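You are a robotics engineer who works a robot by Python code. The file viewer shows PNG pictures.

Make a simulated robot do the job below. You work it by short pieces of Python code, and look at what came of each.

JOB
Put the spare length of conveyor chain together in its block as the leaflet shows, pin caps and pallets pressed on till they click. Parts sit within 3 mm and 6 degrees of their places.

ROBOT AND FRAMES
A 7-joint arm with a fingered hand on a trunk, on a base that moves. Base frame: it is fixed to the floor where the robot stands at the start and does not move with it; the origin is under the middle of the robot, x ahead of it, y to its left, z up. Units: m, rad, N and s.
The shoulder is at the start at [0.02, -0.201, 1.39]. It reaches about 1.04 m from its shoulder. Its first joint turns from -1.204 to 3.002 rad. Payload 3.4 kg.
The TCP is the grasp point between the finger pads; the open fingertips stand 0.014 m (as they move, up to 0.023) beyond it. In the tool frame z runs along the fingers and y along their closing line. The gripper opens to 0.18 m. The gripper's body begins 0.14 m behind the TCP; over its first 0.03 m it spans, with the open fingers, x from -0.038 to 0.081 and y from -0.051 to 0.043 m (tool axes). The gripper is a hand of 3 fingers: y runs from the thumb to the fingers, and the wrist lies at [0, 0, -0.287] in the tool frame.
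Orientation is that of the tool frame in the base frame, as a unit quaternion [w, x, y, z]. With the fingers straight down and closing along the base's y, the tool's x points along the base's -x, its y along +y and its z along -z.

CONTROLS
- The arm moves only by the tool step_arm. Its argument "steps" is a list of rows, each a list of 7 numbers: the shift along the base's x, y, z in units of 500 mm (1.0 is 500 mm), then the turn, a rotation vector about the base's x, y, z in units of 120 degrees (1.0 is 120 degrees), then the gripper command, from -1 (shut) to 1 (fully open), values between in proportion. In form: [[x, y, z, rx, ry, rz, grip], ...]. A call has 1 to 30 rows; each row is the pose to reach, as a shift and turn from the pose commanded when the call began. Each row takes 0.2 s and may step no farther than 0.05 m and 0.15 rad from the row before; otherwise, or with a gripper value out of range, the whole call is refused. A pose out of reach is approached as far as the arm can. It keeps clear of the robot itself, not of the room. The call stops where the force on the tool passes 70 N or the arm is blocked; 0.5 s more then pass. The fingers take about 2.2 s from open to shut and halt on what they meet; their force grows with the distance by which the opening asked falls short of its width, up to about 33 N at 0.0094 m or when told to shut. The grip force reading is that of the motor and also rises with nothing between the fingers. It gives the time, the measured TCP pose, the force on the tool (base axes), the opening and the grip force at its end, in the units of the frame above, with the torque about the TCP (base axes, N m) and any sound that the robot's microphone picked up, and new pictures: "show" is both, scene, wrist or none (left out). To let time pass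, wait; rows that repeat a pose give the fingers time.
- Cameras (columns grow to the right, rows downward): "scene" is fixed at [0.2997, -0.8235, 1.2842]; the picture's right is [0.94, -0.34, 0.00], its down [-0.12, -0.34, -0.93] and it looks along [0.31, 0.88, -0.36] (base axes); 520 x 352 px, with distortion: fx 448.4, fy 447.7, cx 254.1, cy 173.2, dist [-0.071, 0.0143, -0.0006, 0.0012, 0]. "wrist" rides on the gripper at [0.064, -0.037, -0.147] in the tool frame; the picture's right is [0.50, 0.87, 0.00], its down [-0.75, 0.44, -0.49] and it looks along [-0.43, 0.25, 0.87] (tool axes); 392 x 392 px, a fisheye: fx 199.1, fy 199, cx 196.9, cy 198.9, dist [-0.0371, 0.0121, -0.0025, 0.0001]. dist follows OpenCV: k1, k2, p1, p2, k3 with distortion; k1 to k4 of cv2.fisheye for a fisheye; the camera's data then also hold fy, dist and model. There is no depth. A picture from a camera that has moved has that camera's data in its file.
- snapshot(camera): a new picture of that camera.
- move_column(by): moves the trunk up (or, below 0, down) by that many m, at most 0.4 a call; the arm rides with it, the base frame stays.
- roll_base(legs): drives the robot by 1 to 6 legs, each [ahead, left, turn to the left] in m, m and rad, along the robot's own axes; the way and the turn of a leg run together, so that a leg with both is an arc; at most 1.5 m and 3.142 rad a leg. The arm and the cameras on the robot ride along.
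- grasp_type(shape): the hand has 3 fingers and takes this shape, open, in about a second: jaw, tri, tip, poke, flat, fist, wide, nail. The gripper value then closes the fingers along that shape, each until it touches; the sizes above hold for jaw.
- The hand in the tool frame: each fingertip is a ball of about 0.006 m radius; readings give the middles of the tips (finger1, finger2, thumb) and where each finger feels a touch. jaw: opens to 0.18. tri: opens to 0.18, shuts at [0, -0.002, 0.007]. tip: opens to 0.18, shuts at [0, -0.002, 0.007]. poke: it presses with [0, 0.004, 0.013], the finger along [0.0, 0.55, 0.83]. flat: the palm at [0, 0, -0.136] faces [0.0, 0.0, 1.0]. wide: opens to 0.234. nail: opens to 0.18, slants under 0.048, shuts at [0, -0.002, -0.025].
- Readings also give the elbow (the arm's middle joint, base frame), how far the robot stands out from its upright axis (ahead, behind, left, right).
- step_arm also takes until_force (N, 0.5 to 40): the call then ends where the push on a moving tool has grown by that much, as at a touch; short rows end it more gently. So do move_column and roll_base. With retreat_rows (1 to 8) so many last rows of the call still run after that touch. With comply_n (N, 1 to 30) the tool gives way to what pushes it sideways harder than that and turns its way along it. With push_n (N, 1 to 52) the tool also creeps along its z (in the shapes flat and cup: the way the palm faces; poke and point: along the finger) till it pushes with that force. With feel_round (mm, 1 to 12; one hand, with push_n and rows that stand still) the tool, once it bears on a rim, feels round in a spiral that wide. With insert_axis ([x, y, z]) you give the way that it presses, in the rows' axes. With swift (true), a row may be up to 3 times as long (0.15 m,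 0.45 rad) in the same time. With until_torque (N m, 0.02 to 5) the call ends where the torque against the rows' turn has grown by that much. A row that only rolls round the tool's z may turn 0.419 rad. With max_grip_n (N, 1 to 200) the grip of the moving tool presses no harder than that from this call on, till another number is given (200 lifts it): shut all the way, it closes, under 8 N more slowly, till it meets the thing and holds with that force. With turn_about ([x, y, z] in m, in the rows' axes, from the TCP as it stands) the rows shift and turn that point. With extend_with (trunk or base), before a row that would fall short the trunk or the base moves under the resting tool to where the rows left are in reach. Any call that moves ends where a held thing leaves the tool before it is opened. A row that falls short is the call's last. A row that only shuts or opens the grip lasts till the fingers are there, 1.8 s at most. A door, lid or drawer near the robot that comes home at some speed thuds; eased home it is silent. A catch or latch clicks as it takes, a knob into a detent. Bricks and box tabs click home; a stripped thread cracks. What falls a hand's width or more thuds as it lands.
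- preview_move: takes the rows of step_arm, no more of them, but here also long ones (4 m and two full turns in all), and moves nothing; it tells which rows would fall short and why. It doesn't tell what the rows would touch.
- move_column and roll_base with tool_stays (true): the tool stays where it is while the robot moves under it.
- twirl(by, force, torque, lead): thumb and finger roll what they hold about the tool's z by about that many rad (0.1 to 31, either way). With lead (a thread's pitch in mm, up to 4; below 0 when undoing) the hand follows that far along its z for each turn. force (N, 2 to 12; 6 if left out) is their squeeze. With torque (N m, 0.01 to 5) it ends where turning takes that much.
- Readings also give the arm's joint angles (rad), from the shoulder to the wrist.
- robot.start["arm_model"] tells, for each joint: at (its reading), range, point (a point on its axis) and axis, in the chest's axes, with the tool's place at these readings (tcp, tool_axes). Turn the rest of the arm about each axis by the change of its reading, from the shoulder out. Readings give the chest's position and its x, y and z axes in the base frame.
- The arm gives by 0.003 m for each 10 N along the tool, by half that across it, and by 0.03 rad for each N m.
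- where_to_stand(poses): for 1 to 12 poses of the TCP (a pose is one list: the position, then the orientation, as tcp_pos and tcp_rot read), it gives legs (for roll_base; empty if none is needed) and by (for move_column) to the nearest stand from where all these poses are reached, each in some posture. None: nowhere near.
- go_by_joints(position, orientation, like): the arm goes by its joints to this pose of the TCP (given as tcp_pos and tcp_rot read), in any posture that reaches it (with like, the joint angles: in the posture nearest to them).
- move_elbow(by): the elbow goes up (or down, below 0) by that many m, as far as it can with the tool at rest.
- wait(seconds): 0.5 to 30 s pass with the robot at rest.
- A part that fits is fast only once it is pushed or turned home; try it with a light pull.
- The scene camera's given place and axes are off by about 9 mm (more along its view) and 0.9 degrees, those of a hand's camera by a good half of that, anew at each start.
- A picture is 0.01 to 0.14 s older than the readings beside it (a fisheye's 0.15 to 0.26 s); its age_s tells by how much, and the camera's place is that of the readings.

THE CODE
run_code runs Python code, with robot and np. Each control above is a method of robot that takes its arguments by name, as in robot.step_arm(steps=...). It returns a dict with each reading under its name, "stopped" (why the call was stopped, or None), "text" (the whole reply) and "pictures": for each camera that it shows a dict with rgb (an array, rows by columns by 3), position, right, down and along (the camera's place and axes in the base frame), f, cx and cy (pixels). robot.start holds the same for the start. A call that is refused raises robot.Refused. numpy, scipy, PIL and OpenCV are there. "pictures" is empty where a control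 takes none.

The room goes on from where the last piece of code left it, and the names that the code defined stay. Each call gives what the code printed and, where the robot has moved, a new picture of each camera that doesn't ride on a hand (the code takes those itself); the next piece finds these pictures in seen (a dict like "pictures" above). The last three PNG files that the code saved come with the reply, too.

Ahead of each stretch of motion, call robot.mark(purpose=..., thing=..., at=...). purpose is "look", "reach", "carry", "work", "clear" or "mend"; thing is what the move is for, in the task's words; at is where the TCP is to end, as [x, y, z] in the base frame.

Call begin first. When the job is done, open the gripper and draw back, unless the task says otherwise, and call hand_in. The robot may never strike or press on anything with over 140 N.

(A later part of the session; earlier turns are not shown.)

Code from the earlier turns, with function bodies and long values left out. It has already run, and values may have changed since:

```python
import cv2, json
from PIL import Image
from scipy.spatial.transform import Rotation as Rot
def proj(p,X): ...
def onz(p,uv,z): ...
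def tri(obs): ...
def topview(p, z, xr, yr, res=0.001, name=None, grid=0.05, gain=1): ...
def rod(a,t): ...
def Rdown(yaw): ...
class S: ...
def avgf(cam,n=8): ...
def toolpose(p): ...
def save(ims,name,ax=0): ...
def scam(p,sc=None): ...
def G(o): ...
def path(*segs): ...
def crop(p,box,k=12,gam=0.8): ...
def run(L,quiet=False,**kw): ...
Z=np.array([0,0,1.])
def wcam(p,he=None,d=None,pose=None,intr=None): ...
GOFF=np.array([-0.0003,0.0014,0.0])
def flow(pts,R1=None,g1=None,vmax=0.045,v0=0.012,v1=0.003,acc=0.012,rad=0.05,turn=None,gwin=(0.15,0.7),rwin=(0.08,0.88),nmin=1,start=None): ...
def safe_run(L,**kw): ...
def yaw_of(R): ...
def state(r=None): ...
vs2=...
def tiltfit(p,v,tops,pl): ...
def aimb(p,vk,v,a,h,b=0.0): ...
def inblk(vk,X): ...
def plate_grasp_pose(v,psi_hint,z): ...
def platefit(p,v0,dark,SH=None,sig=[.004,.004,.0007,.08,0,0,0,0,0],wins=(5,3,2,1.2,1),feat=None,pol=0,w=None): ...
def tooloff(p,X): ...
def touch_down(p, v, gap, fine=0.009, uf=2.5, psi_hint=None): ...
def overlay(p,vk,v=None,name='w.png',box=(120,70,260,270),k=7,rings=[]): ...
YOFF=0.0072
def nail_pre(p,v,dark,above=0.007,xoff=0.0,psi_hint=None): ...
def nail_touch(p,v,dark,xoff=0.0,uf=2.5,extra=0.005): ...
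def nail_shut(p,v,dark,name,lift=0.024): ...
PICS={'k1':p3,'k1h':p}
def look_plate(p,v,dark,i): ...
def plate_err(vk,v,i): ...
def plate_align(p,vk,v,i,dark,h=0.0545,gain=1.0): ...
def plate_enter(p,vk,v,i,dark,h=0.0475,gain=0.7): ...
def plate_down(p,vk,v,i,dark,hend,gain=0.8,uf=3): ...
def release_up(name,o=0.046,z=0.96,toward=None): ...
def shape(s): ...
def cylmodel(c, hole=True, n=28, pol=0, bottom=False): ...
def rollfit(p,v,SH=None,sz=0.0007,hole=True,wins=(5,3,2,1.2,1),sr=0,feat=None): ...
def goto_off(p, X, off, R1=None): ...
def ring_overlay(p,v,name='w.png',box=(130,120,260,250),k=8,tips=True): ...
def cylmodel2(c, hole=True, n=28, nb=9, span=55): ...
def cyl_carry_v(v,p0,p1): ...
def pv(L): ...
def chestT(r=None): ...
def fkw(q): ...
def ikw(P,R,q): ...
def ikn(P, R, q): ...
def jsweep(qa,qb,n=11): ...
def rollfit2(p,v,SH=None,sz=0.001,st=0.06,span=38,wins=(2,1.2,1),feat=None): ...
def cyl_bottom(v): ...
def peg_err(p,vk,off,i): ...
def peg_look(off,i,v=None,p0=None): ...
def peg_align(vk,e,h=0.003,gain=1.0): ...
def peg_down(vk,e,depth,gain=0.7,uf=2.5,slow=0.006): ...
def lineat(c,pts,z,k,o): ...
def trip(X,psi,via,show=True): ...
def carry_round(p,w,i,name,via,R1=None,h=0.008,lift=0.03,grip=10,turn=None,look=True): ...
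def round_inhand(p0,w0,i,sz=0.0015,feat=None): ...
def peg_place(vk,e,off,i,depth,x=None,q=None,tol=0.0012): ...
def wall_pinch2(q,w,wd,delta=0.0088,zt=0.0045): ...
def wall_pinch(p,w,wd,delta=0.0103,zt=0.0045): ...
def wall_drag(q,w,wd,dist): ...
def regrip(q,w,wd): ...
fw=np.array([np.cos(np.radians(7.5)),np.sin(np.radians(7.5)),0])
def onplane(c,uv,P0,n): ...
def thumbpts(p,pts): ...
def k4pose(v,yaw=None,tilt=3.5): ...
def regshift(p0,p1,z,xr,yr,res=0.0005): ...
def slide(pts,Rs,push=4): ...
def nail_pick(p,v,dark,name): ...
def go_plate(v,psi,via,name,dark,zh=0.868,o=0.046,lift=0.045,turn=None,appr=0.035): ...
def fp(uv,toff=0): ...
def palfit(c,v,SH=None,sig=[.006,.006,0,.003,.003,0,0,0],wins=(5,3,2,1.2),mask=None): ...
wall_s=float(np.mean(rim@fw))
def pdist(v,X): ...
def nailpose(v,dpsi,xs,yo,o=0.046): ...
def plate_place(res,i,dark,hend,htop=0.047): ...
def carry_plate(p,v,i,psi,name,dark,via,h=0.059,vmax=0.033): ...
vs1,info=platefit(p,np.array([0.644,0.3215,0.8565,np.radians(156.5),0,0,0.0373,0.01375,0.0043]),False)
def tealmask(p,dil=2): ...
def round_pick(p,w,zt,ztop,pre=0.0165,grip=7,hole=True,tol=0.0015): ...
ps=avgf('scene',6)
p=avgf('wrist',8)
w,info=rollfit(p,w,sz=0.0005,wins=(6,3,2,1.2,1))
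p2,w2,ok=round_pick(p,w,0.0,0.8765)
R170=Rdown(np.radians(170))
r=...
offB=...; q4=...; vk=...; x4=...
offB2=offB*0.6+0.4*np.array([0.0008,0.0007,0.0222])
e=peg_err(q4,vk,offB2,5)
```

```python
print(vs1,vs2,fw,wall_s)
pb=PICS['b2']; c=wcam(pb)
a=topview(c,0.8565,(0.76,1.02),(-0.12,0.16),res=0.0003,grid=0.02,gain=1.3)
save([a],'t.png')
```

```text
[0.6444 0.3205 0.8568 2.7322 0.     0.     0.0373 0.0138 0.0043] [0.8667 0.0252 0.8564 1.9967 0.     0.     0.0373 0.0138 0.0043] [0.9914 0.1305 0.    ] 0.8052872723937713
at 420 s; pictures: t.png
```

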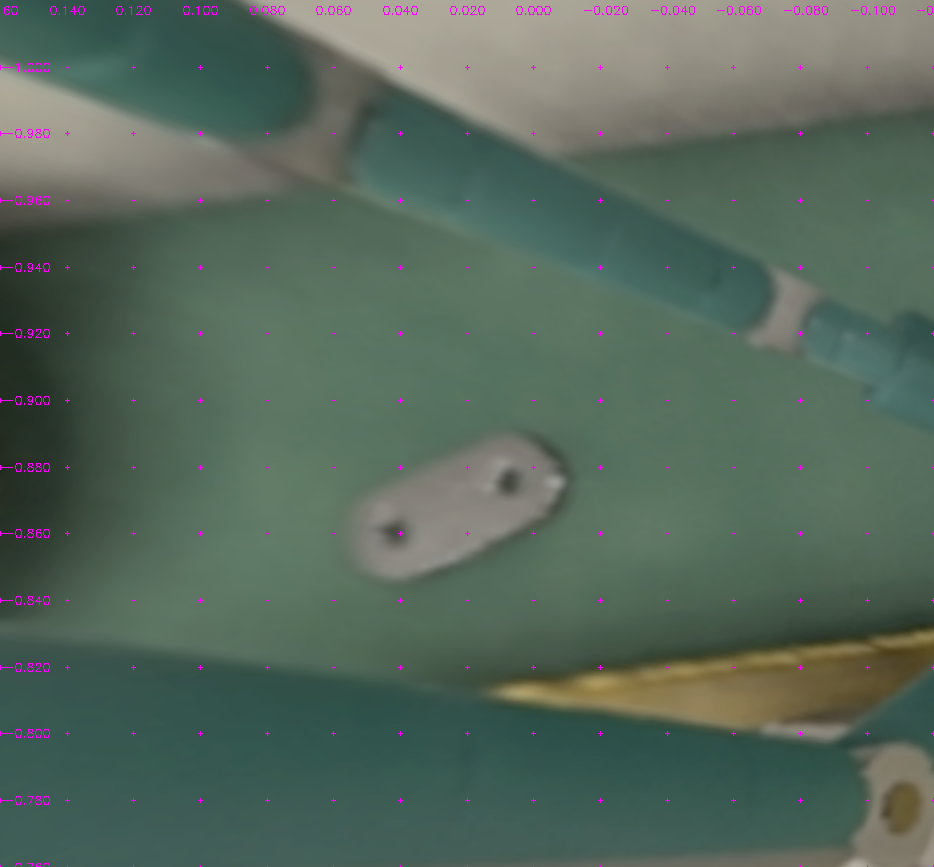

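```python
pn=avgf('wrist',8); PICS['b2p']=pn
for k,pp in PICS.items():
    c=wcam(pp); print(k,c['position'].round(3),'s1',proj(c,vs1[:3]).round(0),np.linalg.norm(c['position']-vs1[:3]).round(3),'s3',proj(c,[0.595,0.058,0.862]).round(0),np.linalg.norm(c['position']-[0.595,0.058,0.862]).round(3))
ims=[cv2.resize(PICS[k]['rgb'],None,fx=1.3,fy=1.3) for k in PICS]
while len(ims)%4: ims.append(ims[0]*0)
Image.fromarray(np.concatenate([np.concatenate(ims[i:i+4],1) for i in range(0,len(ims),4)],0)).save('t.png')
```

```text
k1 [ 0.612 -0.051  1.007] s1 [ 252. -113.] 0.402 s3 [189. -24.] 0.182
k1h [ 0.606 -0.049  1.014] s1 [ 256. -110.] 0.403 s3 [198. -18.] 0.186
wh1 [ 0.491 -0.225  1.05 ] s1 [-46.  65.] 0.599 s3 [ 4. 44.] 0.355
mid [ 0.643 -0.097  1.086] s1 [-17. 116.] 0.476 s3 [ 75. 133.] 0.277
wh3 [ 0.696 -0.373  1.045] s1 [ -8. 256.] 0.72 s3 [ 29. 260.] 0.479
wh4 [ 0.729 -0.259  1.041] s1 [ 194. -133.] 0.614 s3 [128. -93.] 0.388
wh4b [ 0.731 -0.259  1.015] s1 [ 193. -139.] 0.607 s3 [ 122. -102.] 0.377
wh2 [ 0.486 -0.1    1.047] s1 [ 20. 249.] 0.488 s3 [ 49. 165.] 0.267
wh2b [ 0.485 -0.098  1.022] s1 [ 14. 256.] 0.477 s3 [ 38. 171.] 0.249
k4 [0.456 0.036 1.039] s1 [1. 4.] 0.386 s3 [183. -39.] 0.226
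k2 [ 0.875 -0.207  1.014] s1 [-44. 196.] 0.597 s3 [ 16. 253.] 0.414
b1 [ 0.718 -0.02   1.054] s1 [  3. 185.] 0.4 s3 [136. 211.] 0.241
b2 [ 0.849 -0.248  1.057] s1 [340. 301.] 0.637 s3 [377. 232.] 0.443
b2p [0.638 0.59  1.042] s1 [372. 188.] 0.327 s3 [401. 243.] 0.563
at 420 s; pictures: none, as the robot has not moved
```

```python
cs=scam(ps)
A=[topview(wcam(PICS['b2p']),0.8565,(0.56,0.76),(0.22,0.42),res=0.0004,grid=0.02),topview(wcam(PICS['b2p']),0.8775,(0.56,0.76),(0.22,0.42),res=0.0004,grid=0.02),topview(cs,0.8775,(0.56,0.76),(0.22,0.42),res=0.0004,grid=0.02)]
B=[topview(wcam(PICS[k]),0.862,(0.52,0.67),(-0.02,0.13),res=0.0003,grid=0.02) for k in ('b1','wh2b','mid')]
save([np.concatenate(A,1),np.concatenate(B,1)],'t.png')
```

```text
at 420 s; pictures: t.png
```

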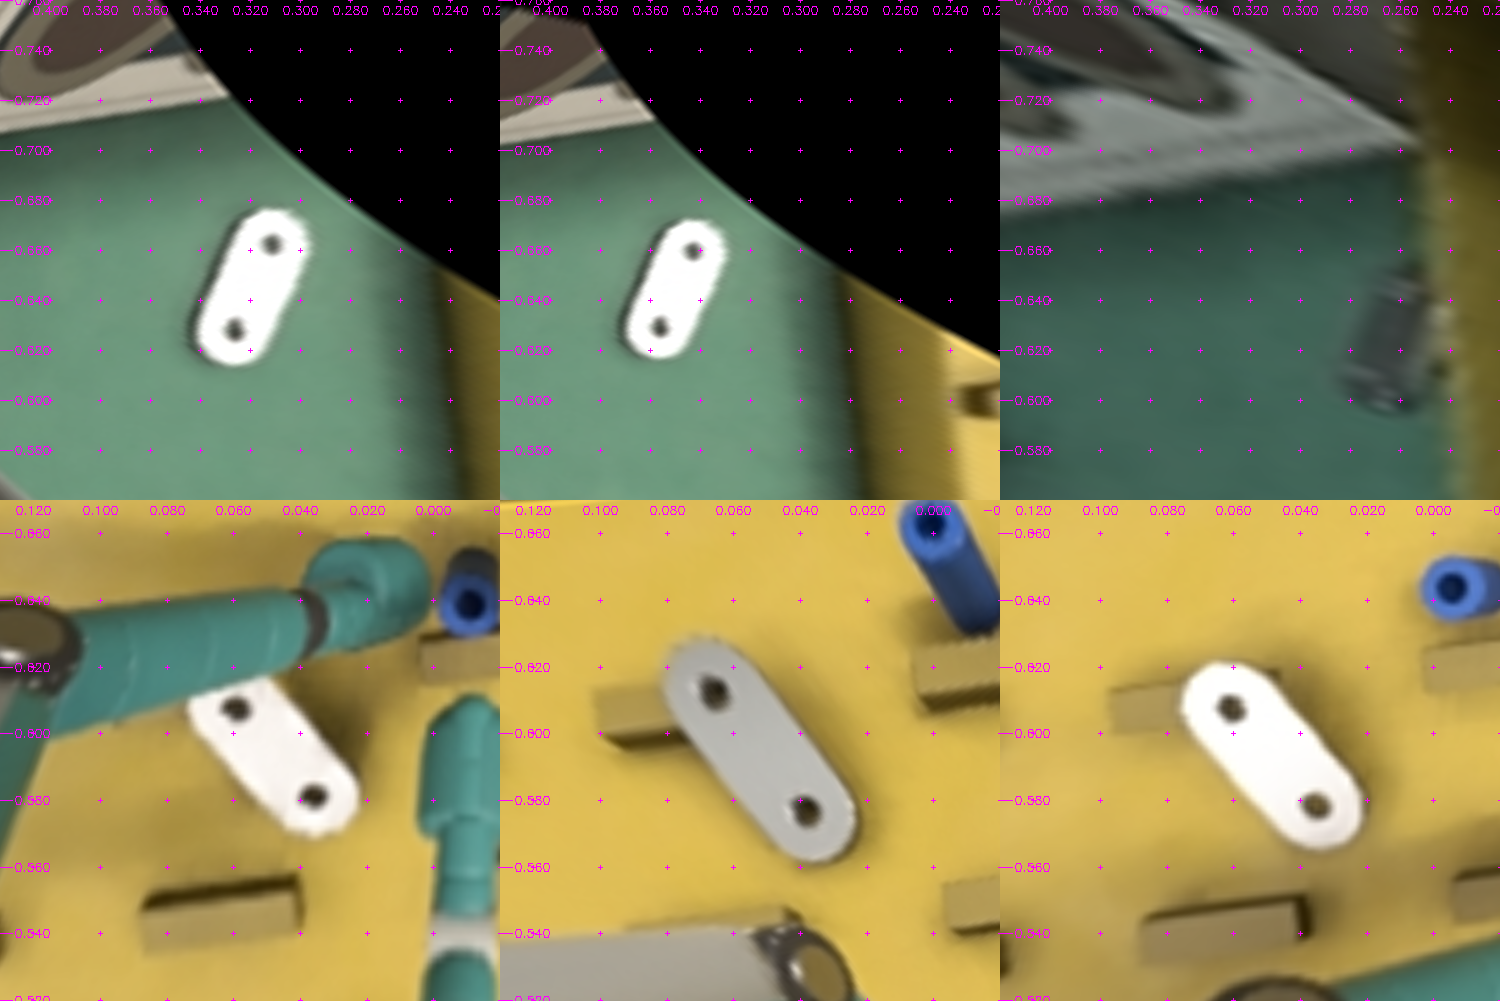

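```python
ks=('b1','wh2b','mid')
def tr(pts): return tri([(wcam(PICS[k]),proj(wcam(PICS[k]),[0.67-(y-500)*0.0003,0.13-(x%500)*0.0003,0.862])) for k,(x,y) in pts])
HA,ea=tr(zip(ks,[(236,709),(715,692),(1232,708)])); HB,eb=tr(zip(ks,[(314,796),(806,811),(1317,805)]))
print(HA,ea,HB,eb,np.linalg.norm(HA-HB),np.degrees(np.arcsin((HA-HB)[2]/np.linalg.norm(HA-HB))),np.degrees(np.arctan2((HA-HB)[1],(HA-HB)[0])))
for k in ('wh2b','mid'):
    v0=np.r_[(HA+HB)/2,np.arctan2((HA-HB)[1],(HA-HB)[0]),0,-0.2,0.0373,0.0138,0.0043]; SH=[]
    v,info=platefit(PICS[k],v0,False,SH,sig=[.004,.004,.001,.08,0.05,0.15,0,0,0]); print(k,v.round(4),info)
# front rib corners (top)
print(tr([('b1',(143,912)),('mid',(1141,918))]),tr([('b1',(297,893)),('mid',(1296,900))]))
print(tr([('wh2b',(594,692)),('mid',(1110,692))]))
save([crop(ps,(190,175,290,230),12)],'t.png')
```

```text
[0.6085 0.0585 0.8662] [1.3, 2.0, 0.9] [0.5779 0.0376 0.8593] [1.4, 2.2, 1.1] 0.03766537532162503 10.442794370863005 34.32007910037859
wh2b [ 0.593   0.0506  0.8634  0.5912 -0.0531 -0.186   0.0373  0.0138  0.0043] {'n': 84, 'N': 84, 'med': 0.13, 'inl': 0.95, 'bias': 0.05}
mid [ 0.5929  0.0471  0.863   0.5796 -0.0533 -0.1873  0.0373  0.0138  0.0043] {'n': 84, 'N': 84, 'med': 0.1, 'inl': 0.99, 'bias': 0.06}
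(array([0.5441, 0.0888, 0.86  ]), [0.5, 0.5]) (array([0.5493, 0.0422, 0.8594]), [0.6, 0.6])
(array([0.6118, 0.0989, 0.8623]), [1.7, 1.7])
at 420 s; pictures: t.png
```

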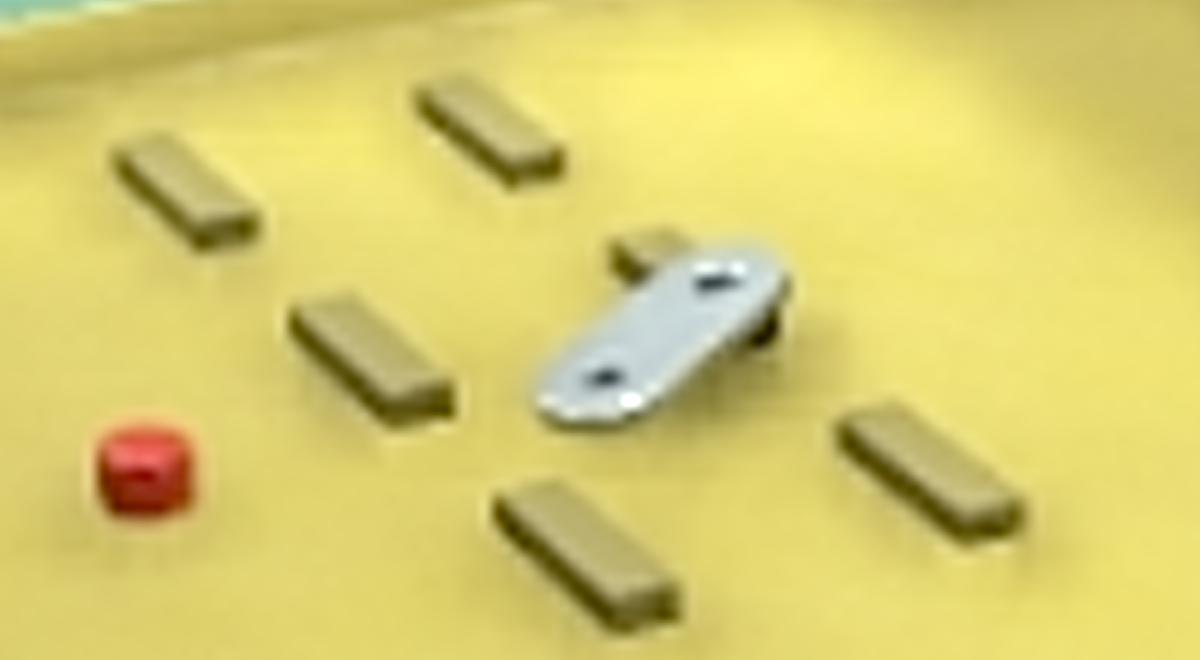

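```python
vs3=np.r_[0.593,0.049,0.863,0.585,-0.053,-0.187,0.0373,0.0138,0.0043]
release_up('blue spacer',0.024,z=0.965)
r=run(path((S.P+Z*0.008,S.R,None,1),(S.P+Z*0.030,S.R,None,1),(S.P+Z*0.052+[0,-0.004,0],S.R,None,1),(S.P+Z*0.072+[0,-0.025,0],S.R,None,1)))
Pg,Rg=plate_grasp_pose(vs1,np.radians(156.5),0.868)
robot.mark(purpose='reach',thing='steel plate',at=Pg.round(3).tolist())
r=shape('nail')
L=flow([np.array([0.60,0.44,0.955]),Pg+Z*0.035,Pg],Rg,G(0.046),vmax=0.04,v0=0.015,rad=0.08,gwin=(0.0,0.75)); L+=[L[-1]]*2; print(len(L))
r=safe_run(L)
p=avgf('wrist',8); v,info=platefit(p,vs1,False); print(v.round(4),info,tooloff(p,v[:3]).round(4)); overlay(p,None,v,box=(40,20,360,340),k=4); PICS['s1']=p
```

```text
{'stopped': None, 'tcp_pos': [0.5719, 0.546, 0.9682], 'ft_force': [-0.4, 0.4, -0.2], 'opening': 0.0229, 'finger_force': 0.0}
   joints allow a turn about the tool's z of : [2.967, -2.967]
14
{'stopped': None, 'tcp_pos': [0.6443, 0.313, 0.8667], 'ft_force': [-0.2, -0.2, 0.3], 'opening': 0.0458, 'finger_force': 0.1}
   mean force : [-0.14, -0.63, -0.21]
   joints allow a turn about the tool's z of : [2.793, -3.142]
[0.6458 0.3189 0.8562 2.7358 0.     0.     0.0373 0.0138 0.0043] {'n': 78, 'N': 84, 'med': 0.14, 'inl': 0.97, 'bias': 0.11} [-0.0013 -0.0082  0.0116]
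at 427 s; pictures: scene, w.png
```

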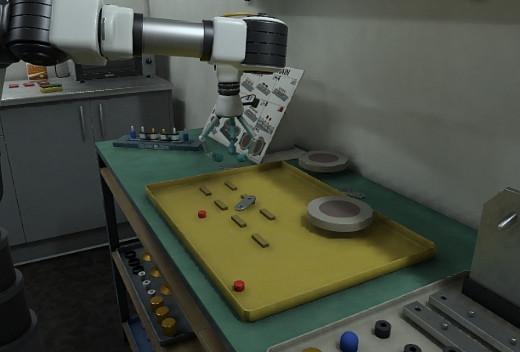

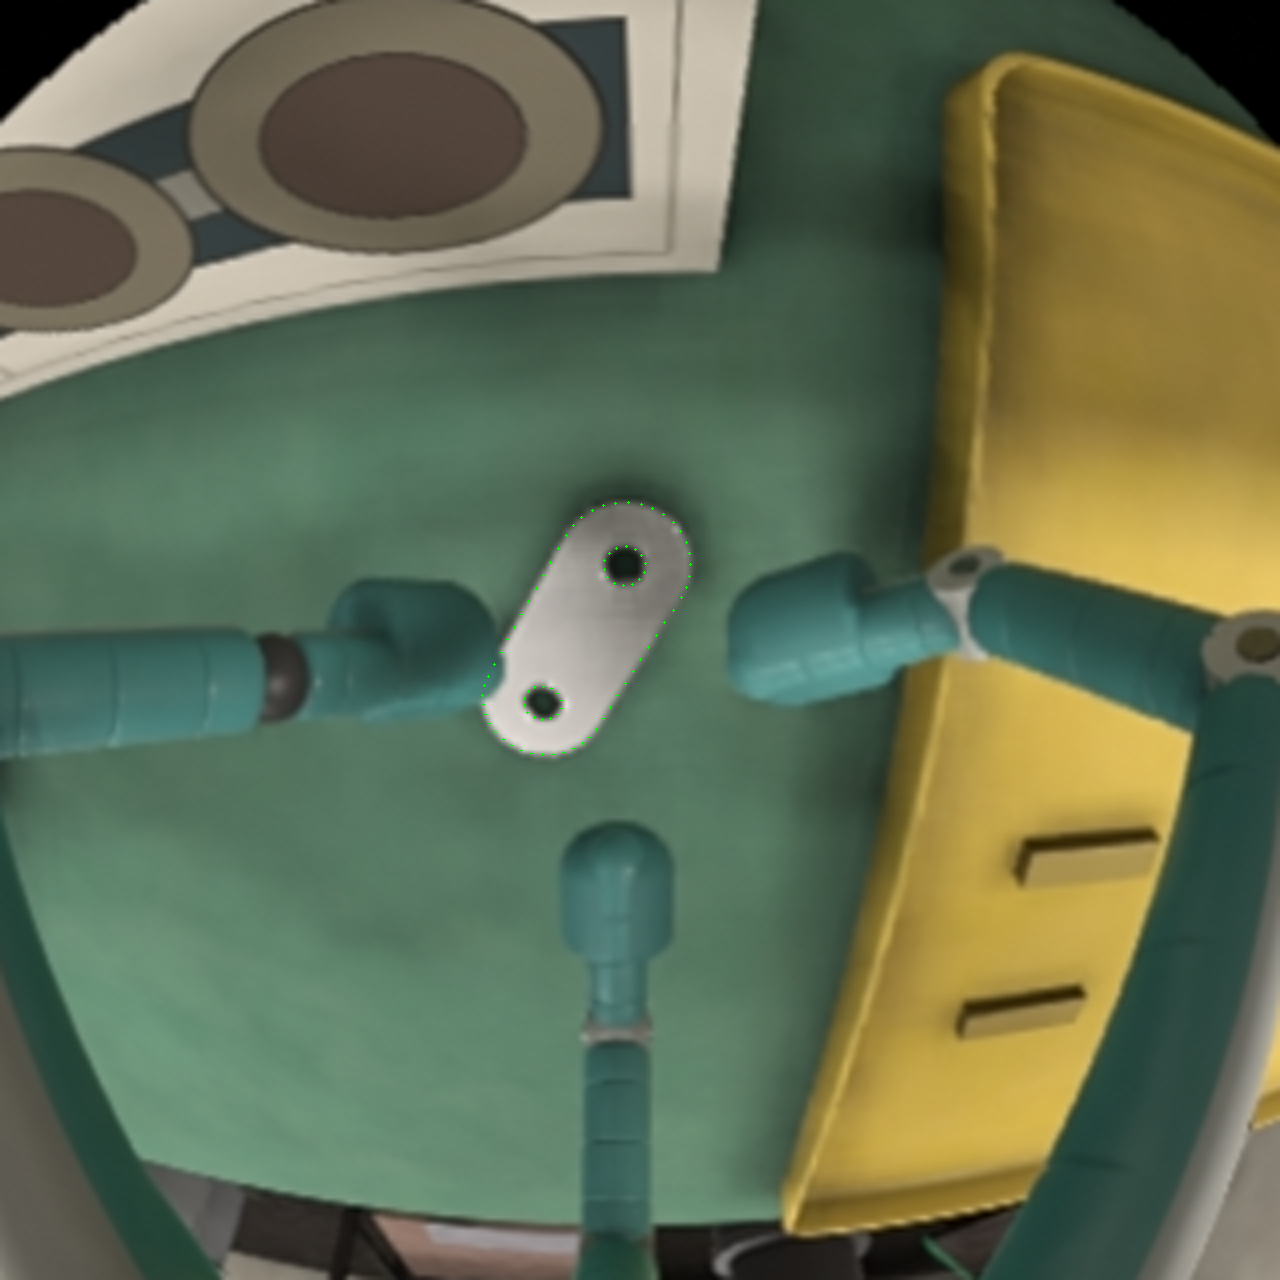

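```python
c=wcam(p); f_=lambda x,y:np.array([x/4+40-.5,y/4+20-.5])
al=np.array([-fw[1],fw[0],0])
rim=[onz(c,f_(*u_),0.8775) for u_ in [(988,300),(978,500),(943,700),(888,950)]]; print([round(x@al,4) for x in rim])
base=[onz(c,f_(*u_),0.8525) for u_ in [(943,300),(930,500),(903,700),(855,950)]]; print([round(x@al,4) for x in base])
J=onz(c,f_(963,603),toolpose(p)[0][2]+0.040); print('joint',J,J@al, np.linalg.norm((J-toolpose(p)[0])[:2]))
K=onz(c,f_(1258,665),toolpose(p)[0][2]+0.088); print('knuckle',K,np.linalg.norm((K-toolpose(p)[0])[:2]))
```

```text
[np.float64(0.1574), np.float64(0.1563), np.float64(0.1573), np.float64(0.1565)]
[np.float64(0.1563), np.float64(0.1563), np.float64(0.1565), np.float64(0.1557)]
joint [0.6819 0.2619 0.9079] 0.17062047059656527 0.0625088023791747
knuckle [0.6973 0.2483 0.9559] 0.0826204681486583
at 427 s; pictures: none, as the robot has not moved
```

```python
p3,v3,ok=nail_pick(p,v,False,'steel plate'); print(ok)
```

```text
pre [ 0.0007 -0.0067 -0.0137] -0.0
{'stopped': "stopped in row 7: the force on the tool changed by as much as was asked; the commanded pose now lies on the row's line, as far along as the tool got", 'tcp_pos': [0.6445, 0.3131, 0.8319], 'ft_force': [-0.4, -0.7, 0.9], 'opening': 0.0461, 'finger_force': 0.1}
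   touch : [None, None, [-0.0002, -0.0289, -0.0178]]
   joints allow a turn about the tool's z of : [2.793, -3.142]
   stopped in row 7 : the force on the tool changed by as much as was asked; the commanded pose now lies on the row's line, as far along as the tool got
touch [-0.0005 -0.007  -0.0233] [[0.0251, 0.0149, -0.0244], [-0.0251, 0.0156, -0.0249], [0.0001, -0.0287, -0.0247]]
{'stopped': None, 'tcp_pos': [0.6446, 0.3133, 0.8322], 'ft_force': [-1.0, -1.0, 2.5], 'opening': 0.0318, 'finger_force': 5.6}
   mean force : [-1.04, -0.58, 3.25]
   touch : [[0.014, 0.0065, -0.0202], [-0.0141, 0.0065, -0.02], [-0.0004, -0.0222, -0.0194]]
   joints allow a turn about the tool's z of : [2.793, -3.142]
{'stopped': None, 'tcp_pos': [0.6425, 0.3146, 0.8557], 'ft_force': [-0.3, 0.1, -0.5], 'opening': 0.0315, 'finger_force': 5.1}
   touch : [[0.0146, 0.0059, -0.0199], [-0.0134, 0.0061, -0.0207], [0.0007, -0.0216, -0.0192]]
   joints allow a turn about the tool's z of : [2.793, -3.142]
held [-0.0004 -0.0084 -0.0225] [[0.0149, 0.0107, -0.026], [-0.0145, 0.0115, -0.0264], [0.0002, -0.0228, -0.0258]]
True
at 433 s; pictures: scene, w.png
```

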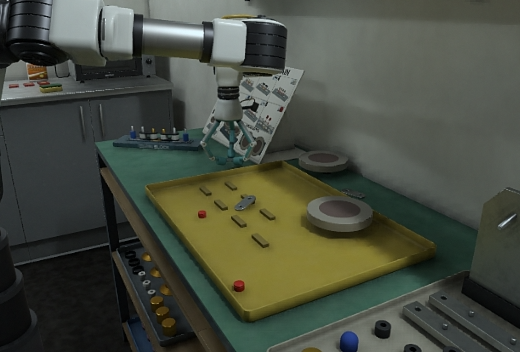

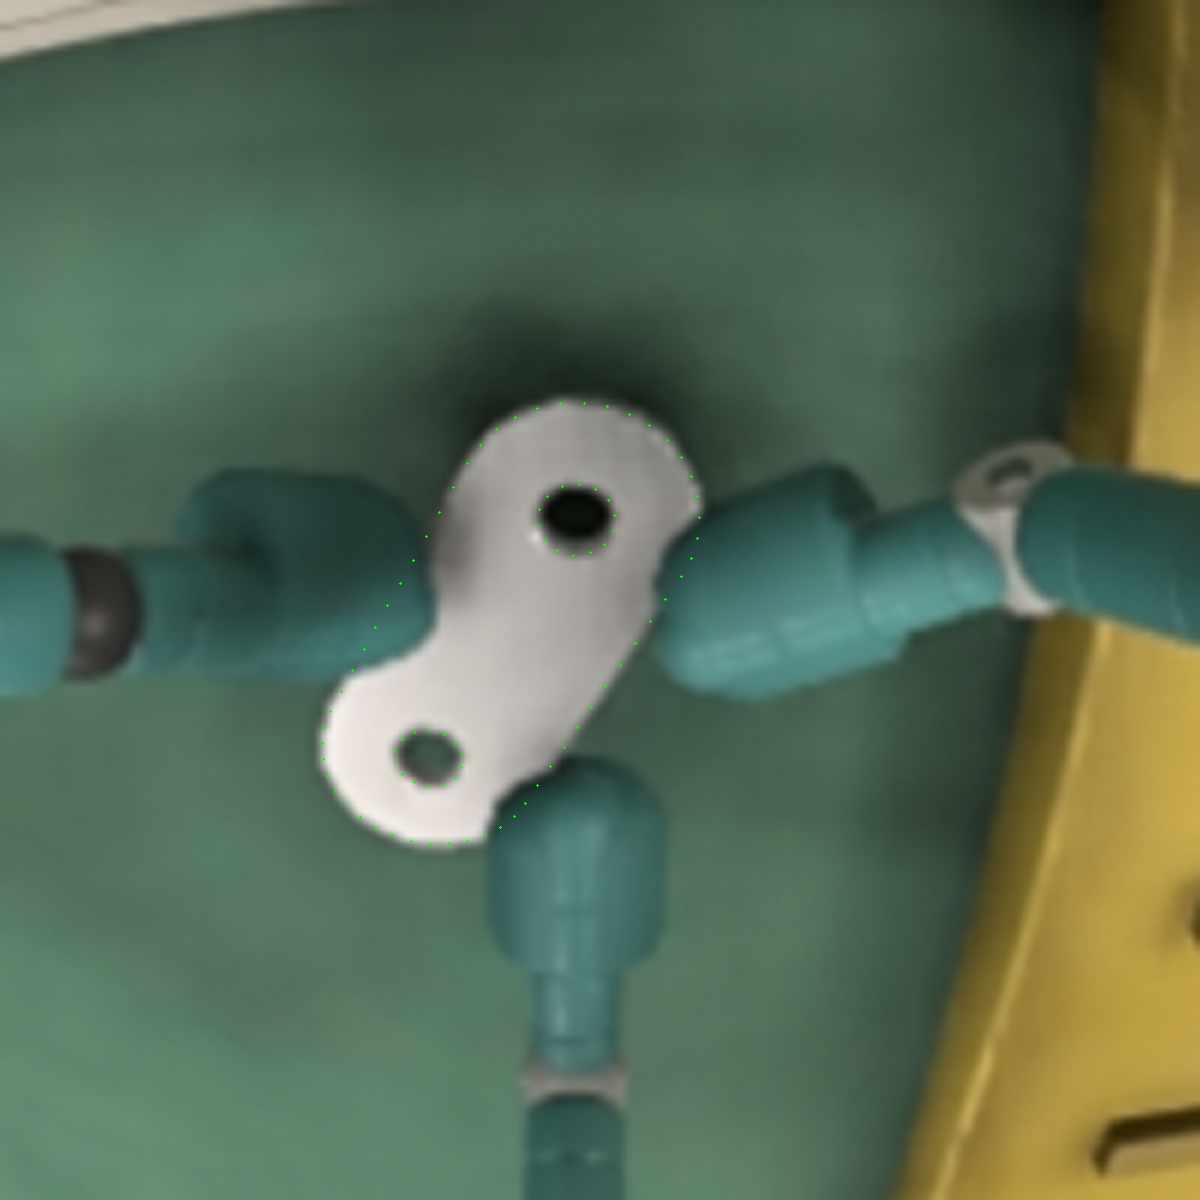

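```python
res=carry_plate(p3,v3,0,np.radians(148.3),'steel plate',False,[np.array([0.625,0.35,0.905]),np.array([0.50,0.53,0.932])],vmax=0.028)
```

```text
[0.4216 0.6534 0.9046] 148.4 turn -8.4
{'stopped': None, 'tcp_pos': [0.4231, 0.6517, 0.9036], 'ft_force': [0.5, -0.3, -0.5], 'opening': 0.0308, 'finger_force': 5.1}
   mean force : [0.49, 0.08, -0.46]
   touch : [[0.0145, 0.0058, -0.0194], [-0.0124, 0.0053, -0.0202], [0.0006, -0.0216, -0.0186]]
   joints allow a turn about the tool's z of : [2.443, -3.491]
in hand [-0.0002 -0.0082 -0.0224] err u,v [2.41 0.46] h 57.8 rot [ 0.28 -0.41  0.76]
at 437 s; pictures: scene, w.png
```

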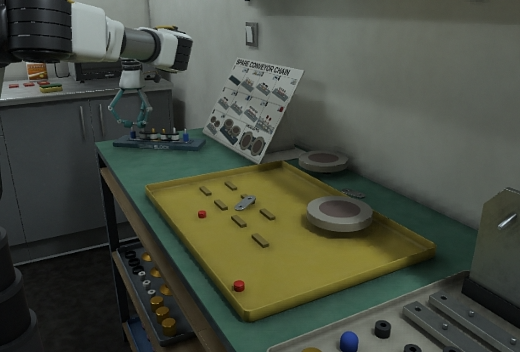

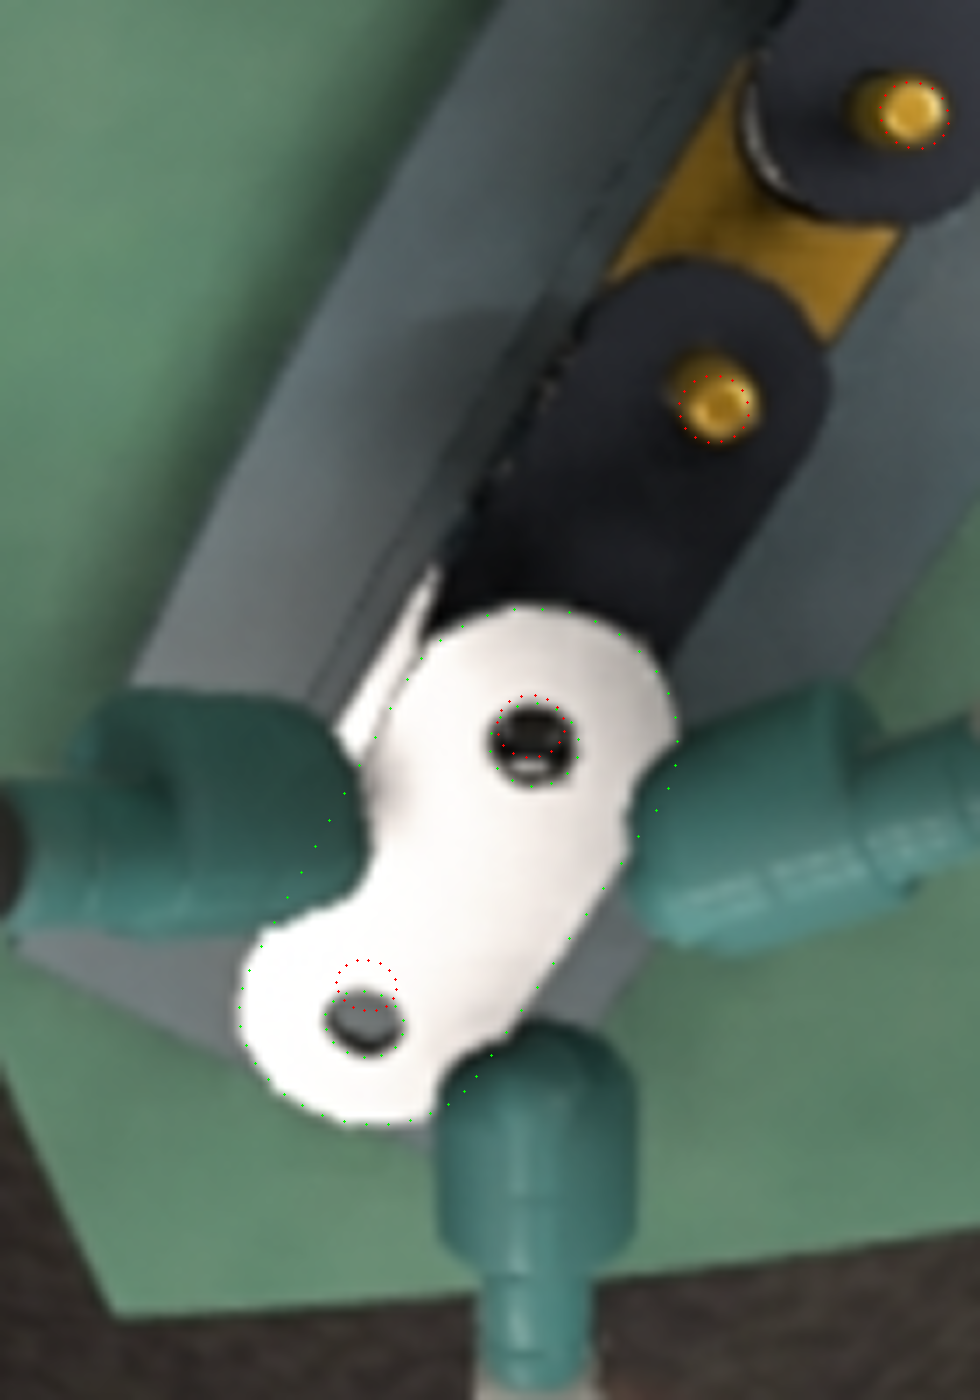

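```python
p5,vk,v5,ok=plate_place(res,0,False,0.033); print(ok)
```

```text
in hand [-0.0002 -0.0087 -0.0223] err u,v [ 0.32 -0.86] h 53.2 rot [ 0.11 -0.49 -0.2 ]
in hand [-0.0002 -0.0087 -0.0224] err u,v [-0.29  0.48] h 52.0 rot [ 0.26 -0.43 -0.27]
{'stopped': "stopped in row 3: the force on the tool changed by as much as was asked; the commanded pose now lies on the row's line, as far along as the tool got", 'tcp_pos': [0.4215, 0.6533, 0.8954], 'ft_force': [1.2, -0.2, 0.1], 'opening': 0.0301, 'finger_force': 5.1}
   touch : [[0.0133, 0.0055, -0.02], [-0.0128, 0.0062, -0.02], [-0.0007, -0.0215, -0.0193]]
   joints allow a turn about the tool's z of : [2.443, -3.491]
   stopped in row 3 : the force on the tool changed by as much as was asked; the commanded pose now lies on the row's line, as far along as the tool got
in hand [-0.0001 -0.0085 -0.0224] err u,v [0.37 0.9 ] h 49.5 rot [ 0.39 -0.54 -0.5 ]
check
False
at 440 s; pictures: scene, w.png
```

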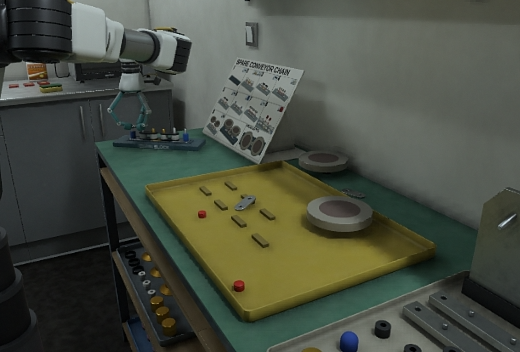

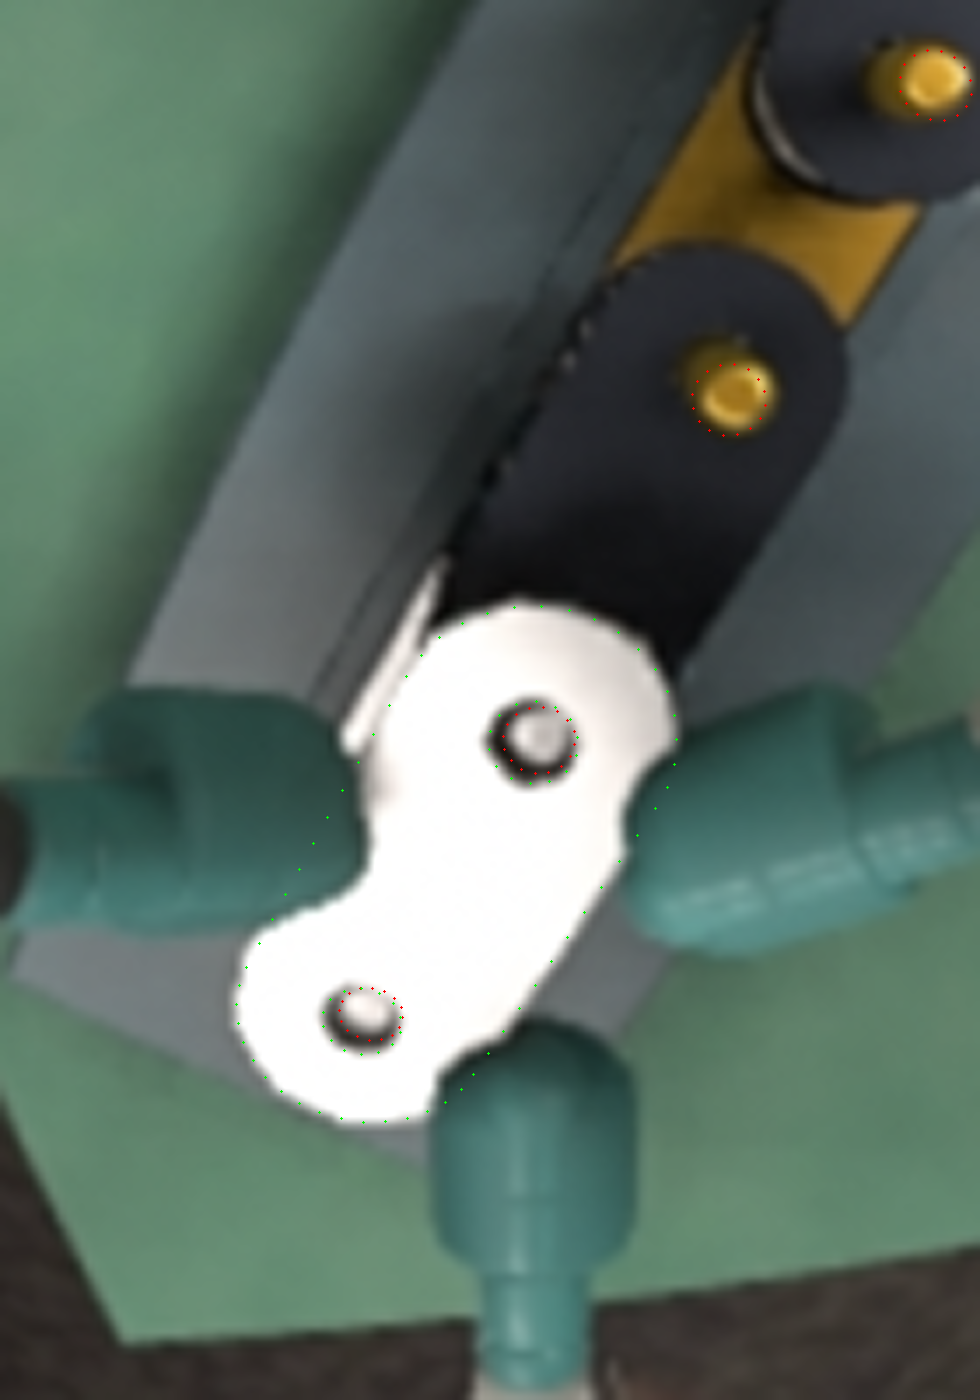

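```python
p6,vk,v6=plate_down(p5,vk,v5,0,False,0.033,gain=0.7)
```

```text
{'stopped': "stopped in row 9: the force on the tool changed by as much as was asked; the commanded pose now lies on the row's line, as far along as the tool got", 'tcp_pos': [0.4209, 0.6536, 0.8797], 'ft_force': [0.3, 0.1, 1.7], 'opening': 0.0312, 'finger_force': 5.4}
   touch : [[0.0136, 0.006, -0.0199], [-0.0126, 0.006, -0.02], [-0.0008, -0.0219, -0.0184]]
   joints allow a turn about the tool's z of : [2.443, -3.491]
   stopped in row 9 : the force on the tool changed by as much as was asked; the commanded pose now lies on the row's line, as far along as the tool got
in hand [ 0.0004 -0.0081 -0.0225] err u,v [0.   0.74] h 34.4 rot [ 0.23 -0.63 -0.34]
at 443 s; pictures: scene, w.png
```

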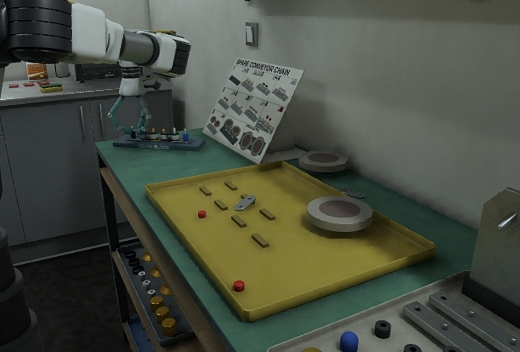

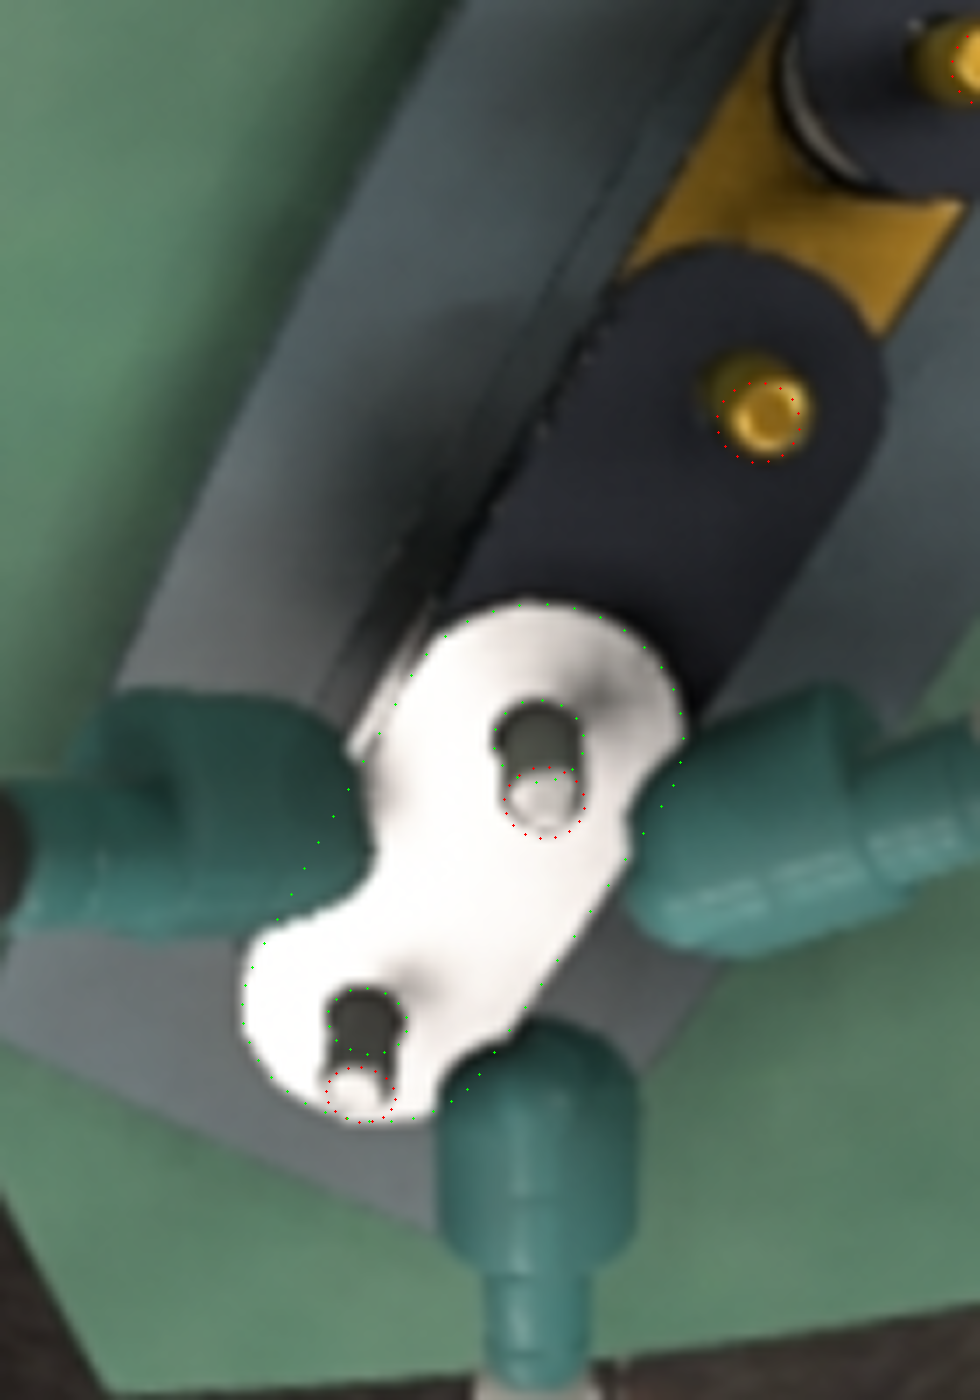

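```python
def Rpl(v): return rod([0,0,1.],v[3])@rod([1.,0,0],v[4])@rod([0,1.,0],v[5])
def tiltpose(v,z):
    R=Rpl(v)@Rdown(np.pi); return v[:3]-R@(np.array([0,-YOFF,z])+GOFF),R
vs3[2]=0.865; vs3[4]=-0.075; vs3[5]=-0.175
Pg,Rg=tiltpose(vs3,0.004); print(Pg,np.degrees(yaw_of(Rg)))
st=(S.P+Z*0.04,S.R,G(0.044))
L0=[(S.P+Z*0.008,S.R,G(0.044)),(S.P+Z*0.022,S.R,G(0.044)),st]
L1=flow([np.array([0.45,0.58,0.94]),np.array([0.56,0.15,0.92]),Pg-Rg[:,2]*0.03,Pg],Rg,G(0.046),vmax=0.048,v0=0.022,rad=0.08,start=st)
ok,t=pv(L0+L1); print(len(L1),t)
if ok:
    release_up('steel plate',0.044,z=0.92)
    robot.mark(purpose='reach',thing='steel plate',at=tiltpose(vs3,-0.0235)[0].round(3).tolist())
    r=run(L0+L1+[L1[-1]]*2); state()
    p=avgf('wrist',8); SH=[]; v,info=platefit(p,vs3,False,SH,sig=[.004,.004,.003,.08,0.06,0.06,0,0,0]); print(v.round(4),info,tooloff(p,v[:3]).round(4)); overlay(p,None,v,box=(80,70,320,310),k=5); PICS['s3']=p
```

```text
[0.5957 0.0442 0.8694] -145.72294641629705
18 every row is in reach
{'stopped': None, 'tcp_pos': [0.5985, 0.0416, 0.8692], 'ft_force': [-0.6, -0.8, 0.1], 'opening': 0.0456, 'finger_force': 0.0}
   mean force : [-0.12, -0.03, 0.09]
   joints allow a turn about the tool's z of : [4.014, -2.094]
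t 449.5 elbow [0.4513, -0.2578, 1.3408] q [1.127, 2.14, -1.613, 2.182, -1.819, 0.974, -0.869] tips [[0.0242, 0.015, -0.0251], [-0.0247, 0.0146, -0.0251], [0.0002, -0.0283, -0.0246]]
[ 0.5929  0.0477  0.8673  0.5865 -0.084  -0.1934  0.0373  0.0138  0.0043] {'n': 79, 'N': 84, 'med': 0.18, 'inl': 0.94, 'bias': 0.08} [ 0.0004 -0.0089  0.0047]
at 450 s; pictures: scene, w.png
```

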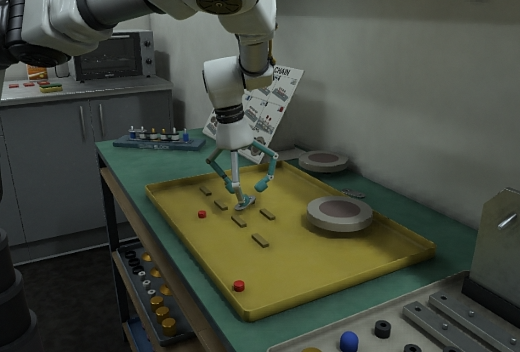

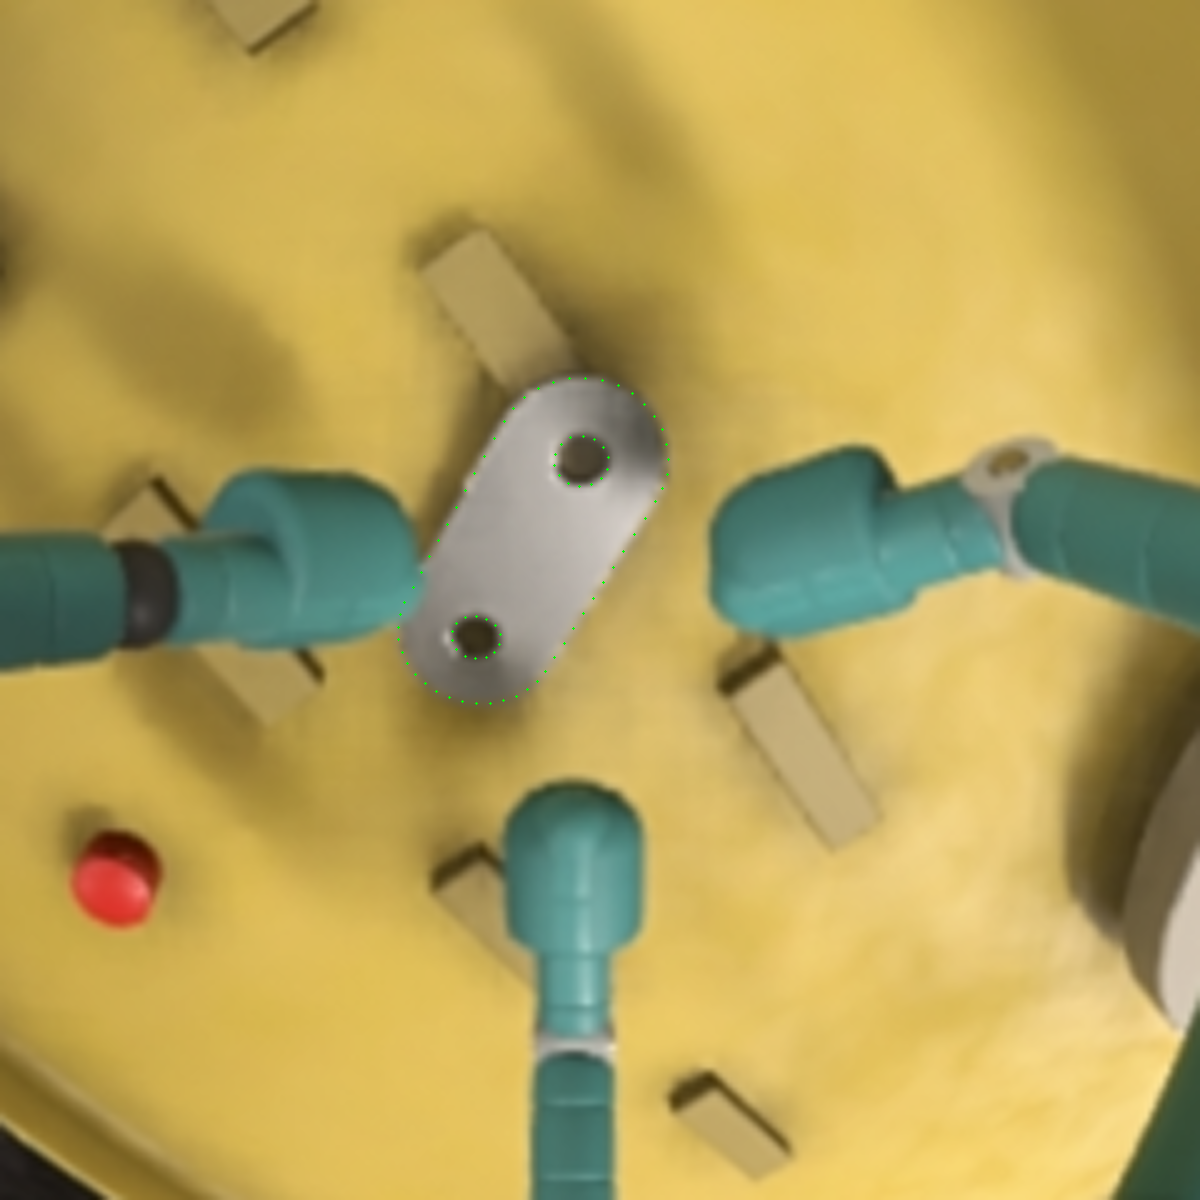

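```python
SIGT=[.004,.004,.002,.08,0.02,0.02,0,0,0]
v[2]=0.8668
Pg,Rg=tiltpose(v,-0.0135); P,R=toolpose(p); R1=Rg@R.T@S.R if False else Rg
P1=goto_off(p,v[:3],[0,-YOFF,-0.0135],R1)
r=run(path((P1-R1[:,2]*0.008,R1,None,2),(P1,R1,None,2),(P1,R1,None,1)))
p1=avgf('wrist',8); v1,info=platefit(p1,v,False,sig=SIGT); print(v1.round(4),info,tooloff(p1,v1[:3]).round(4),np.degrees(Rot.from_matrix(toolpose(p1)[1].T@Rpl(v1)@Rdown(np.pi)).as_rotvec()).round(1)); overlay(p1,None,v1,box=(100,90,300,290),k=6)
```

```text
{'stopped': None, 'tcp_pos': [0.5989, 0.0439, 0.8521], 'ft_force': [-0.7, 0.0, -0.2], 'opening': 0.0456, 'finger_force': 0.0}
   joints allow a turn about the tool's z of : [4.363, -2.269]
[ 0.5936  0.0473  0.8662  0.5945 -0.0812 -0.1941  0.0373  0.0138  0.0043] {'n': 84, 'N': 84, 'med': 0.18, 'inl': 0.89, 'bias': 0.07} [-0.0002 -0.0057 -0.0131] [ 0.3  0.2 -0.3]
at 451 s; pictures: scene, w.png
```

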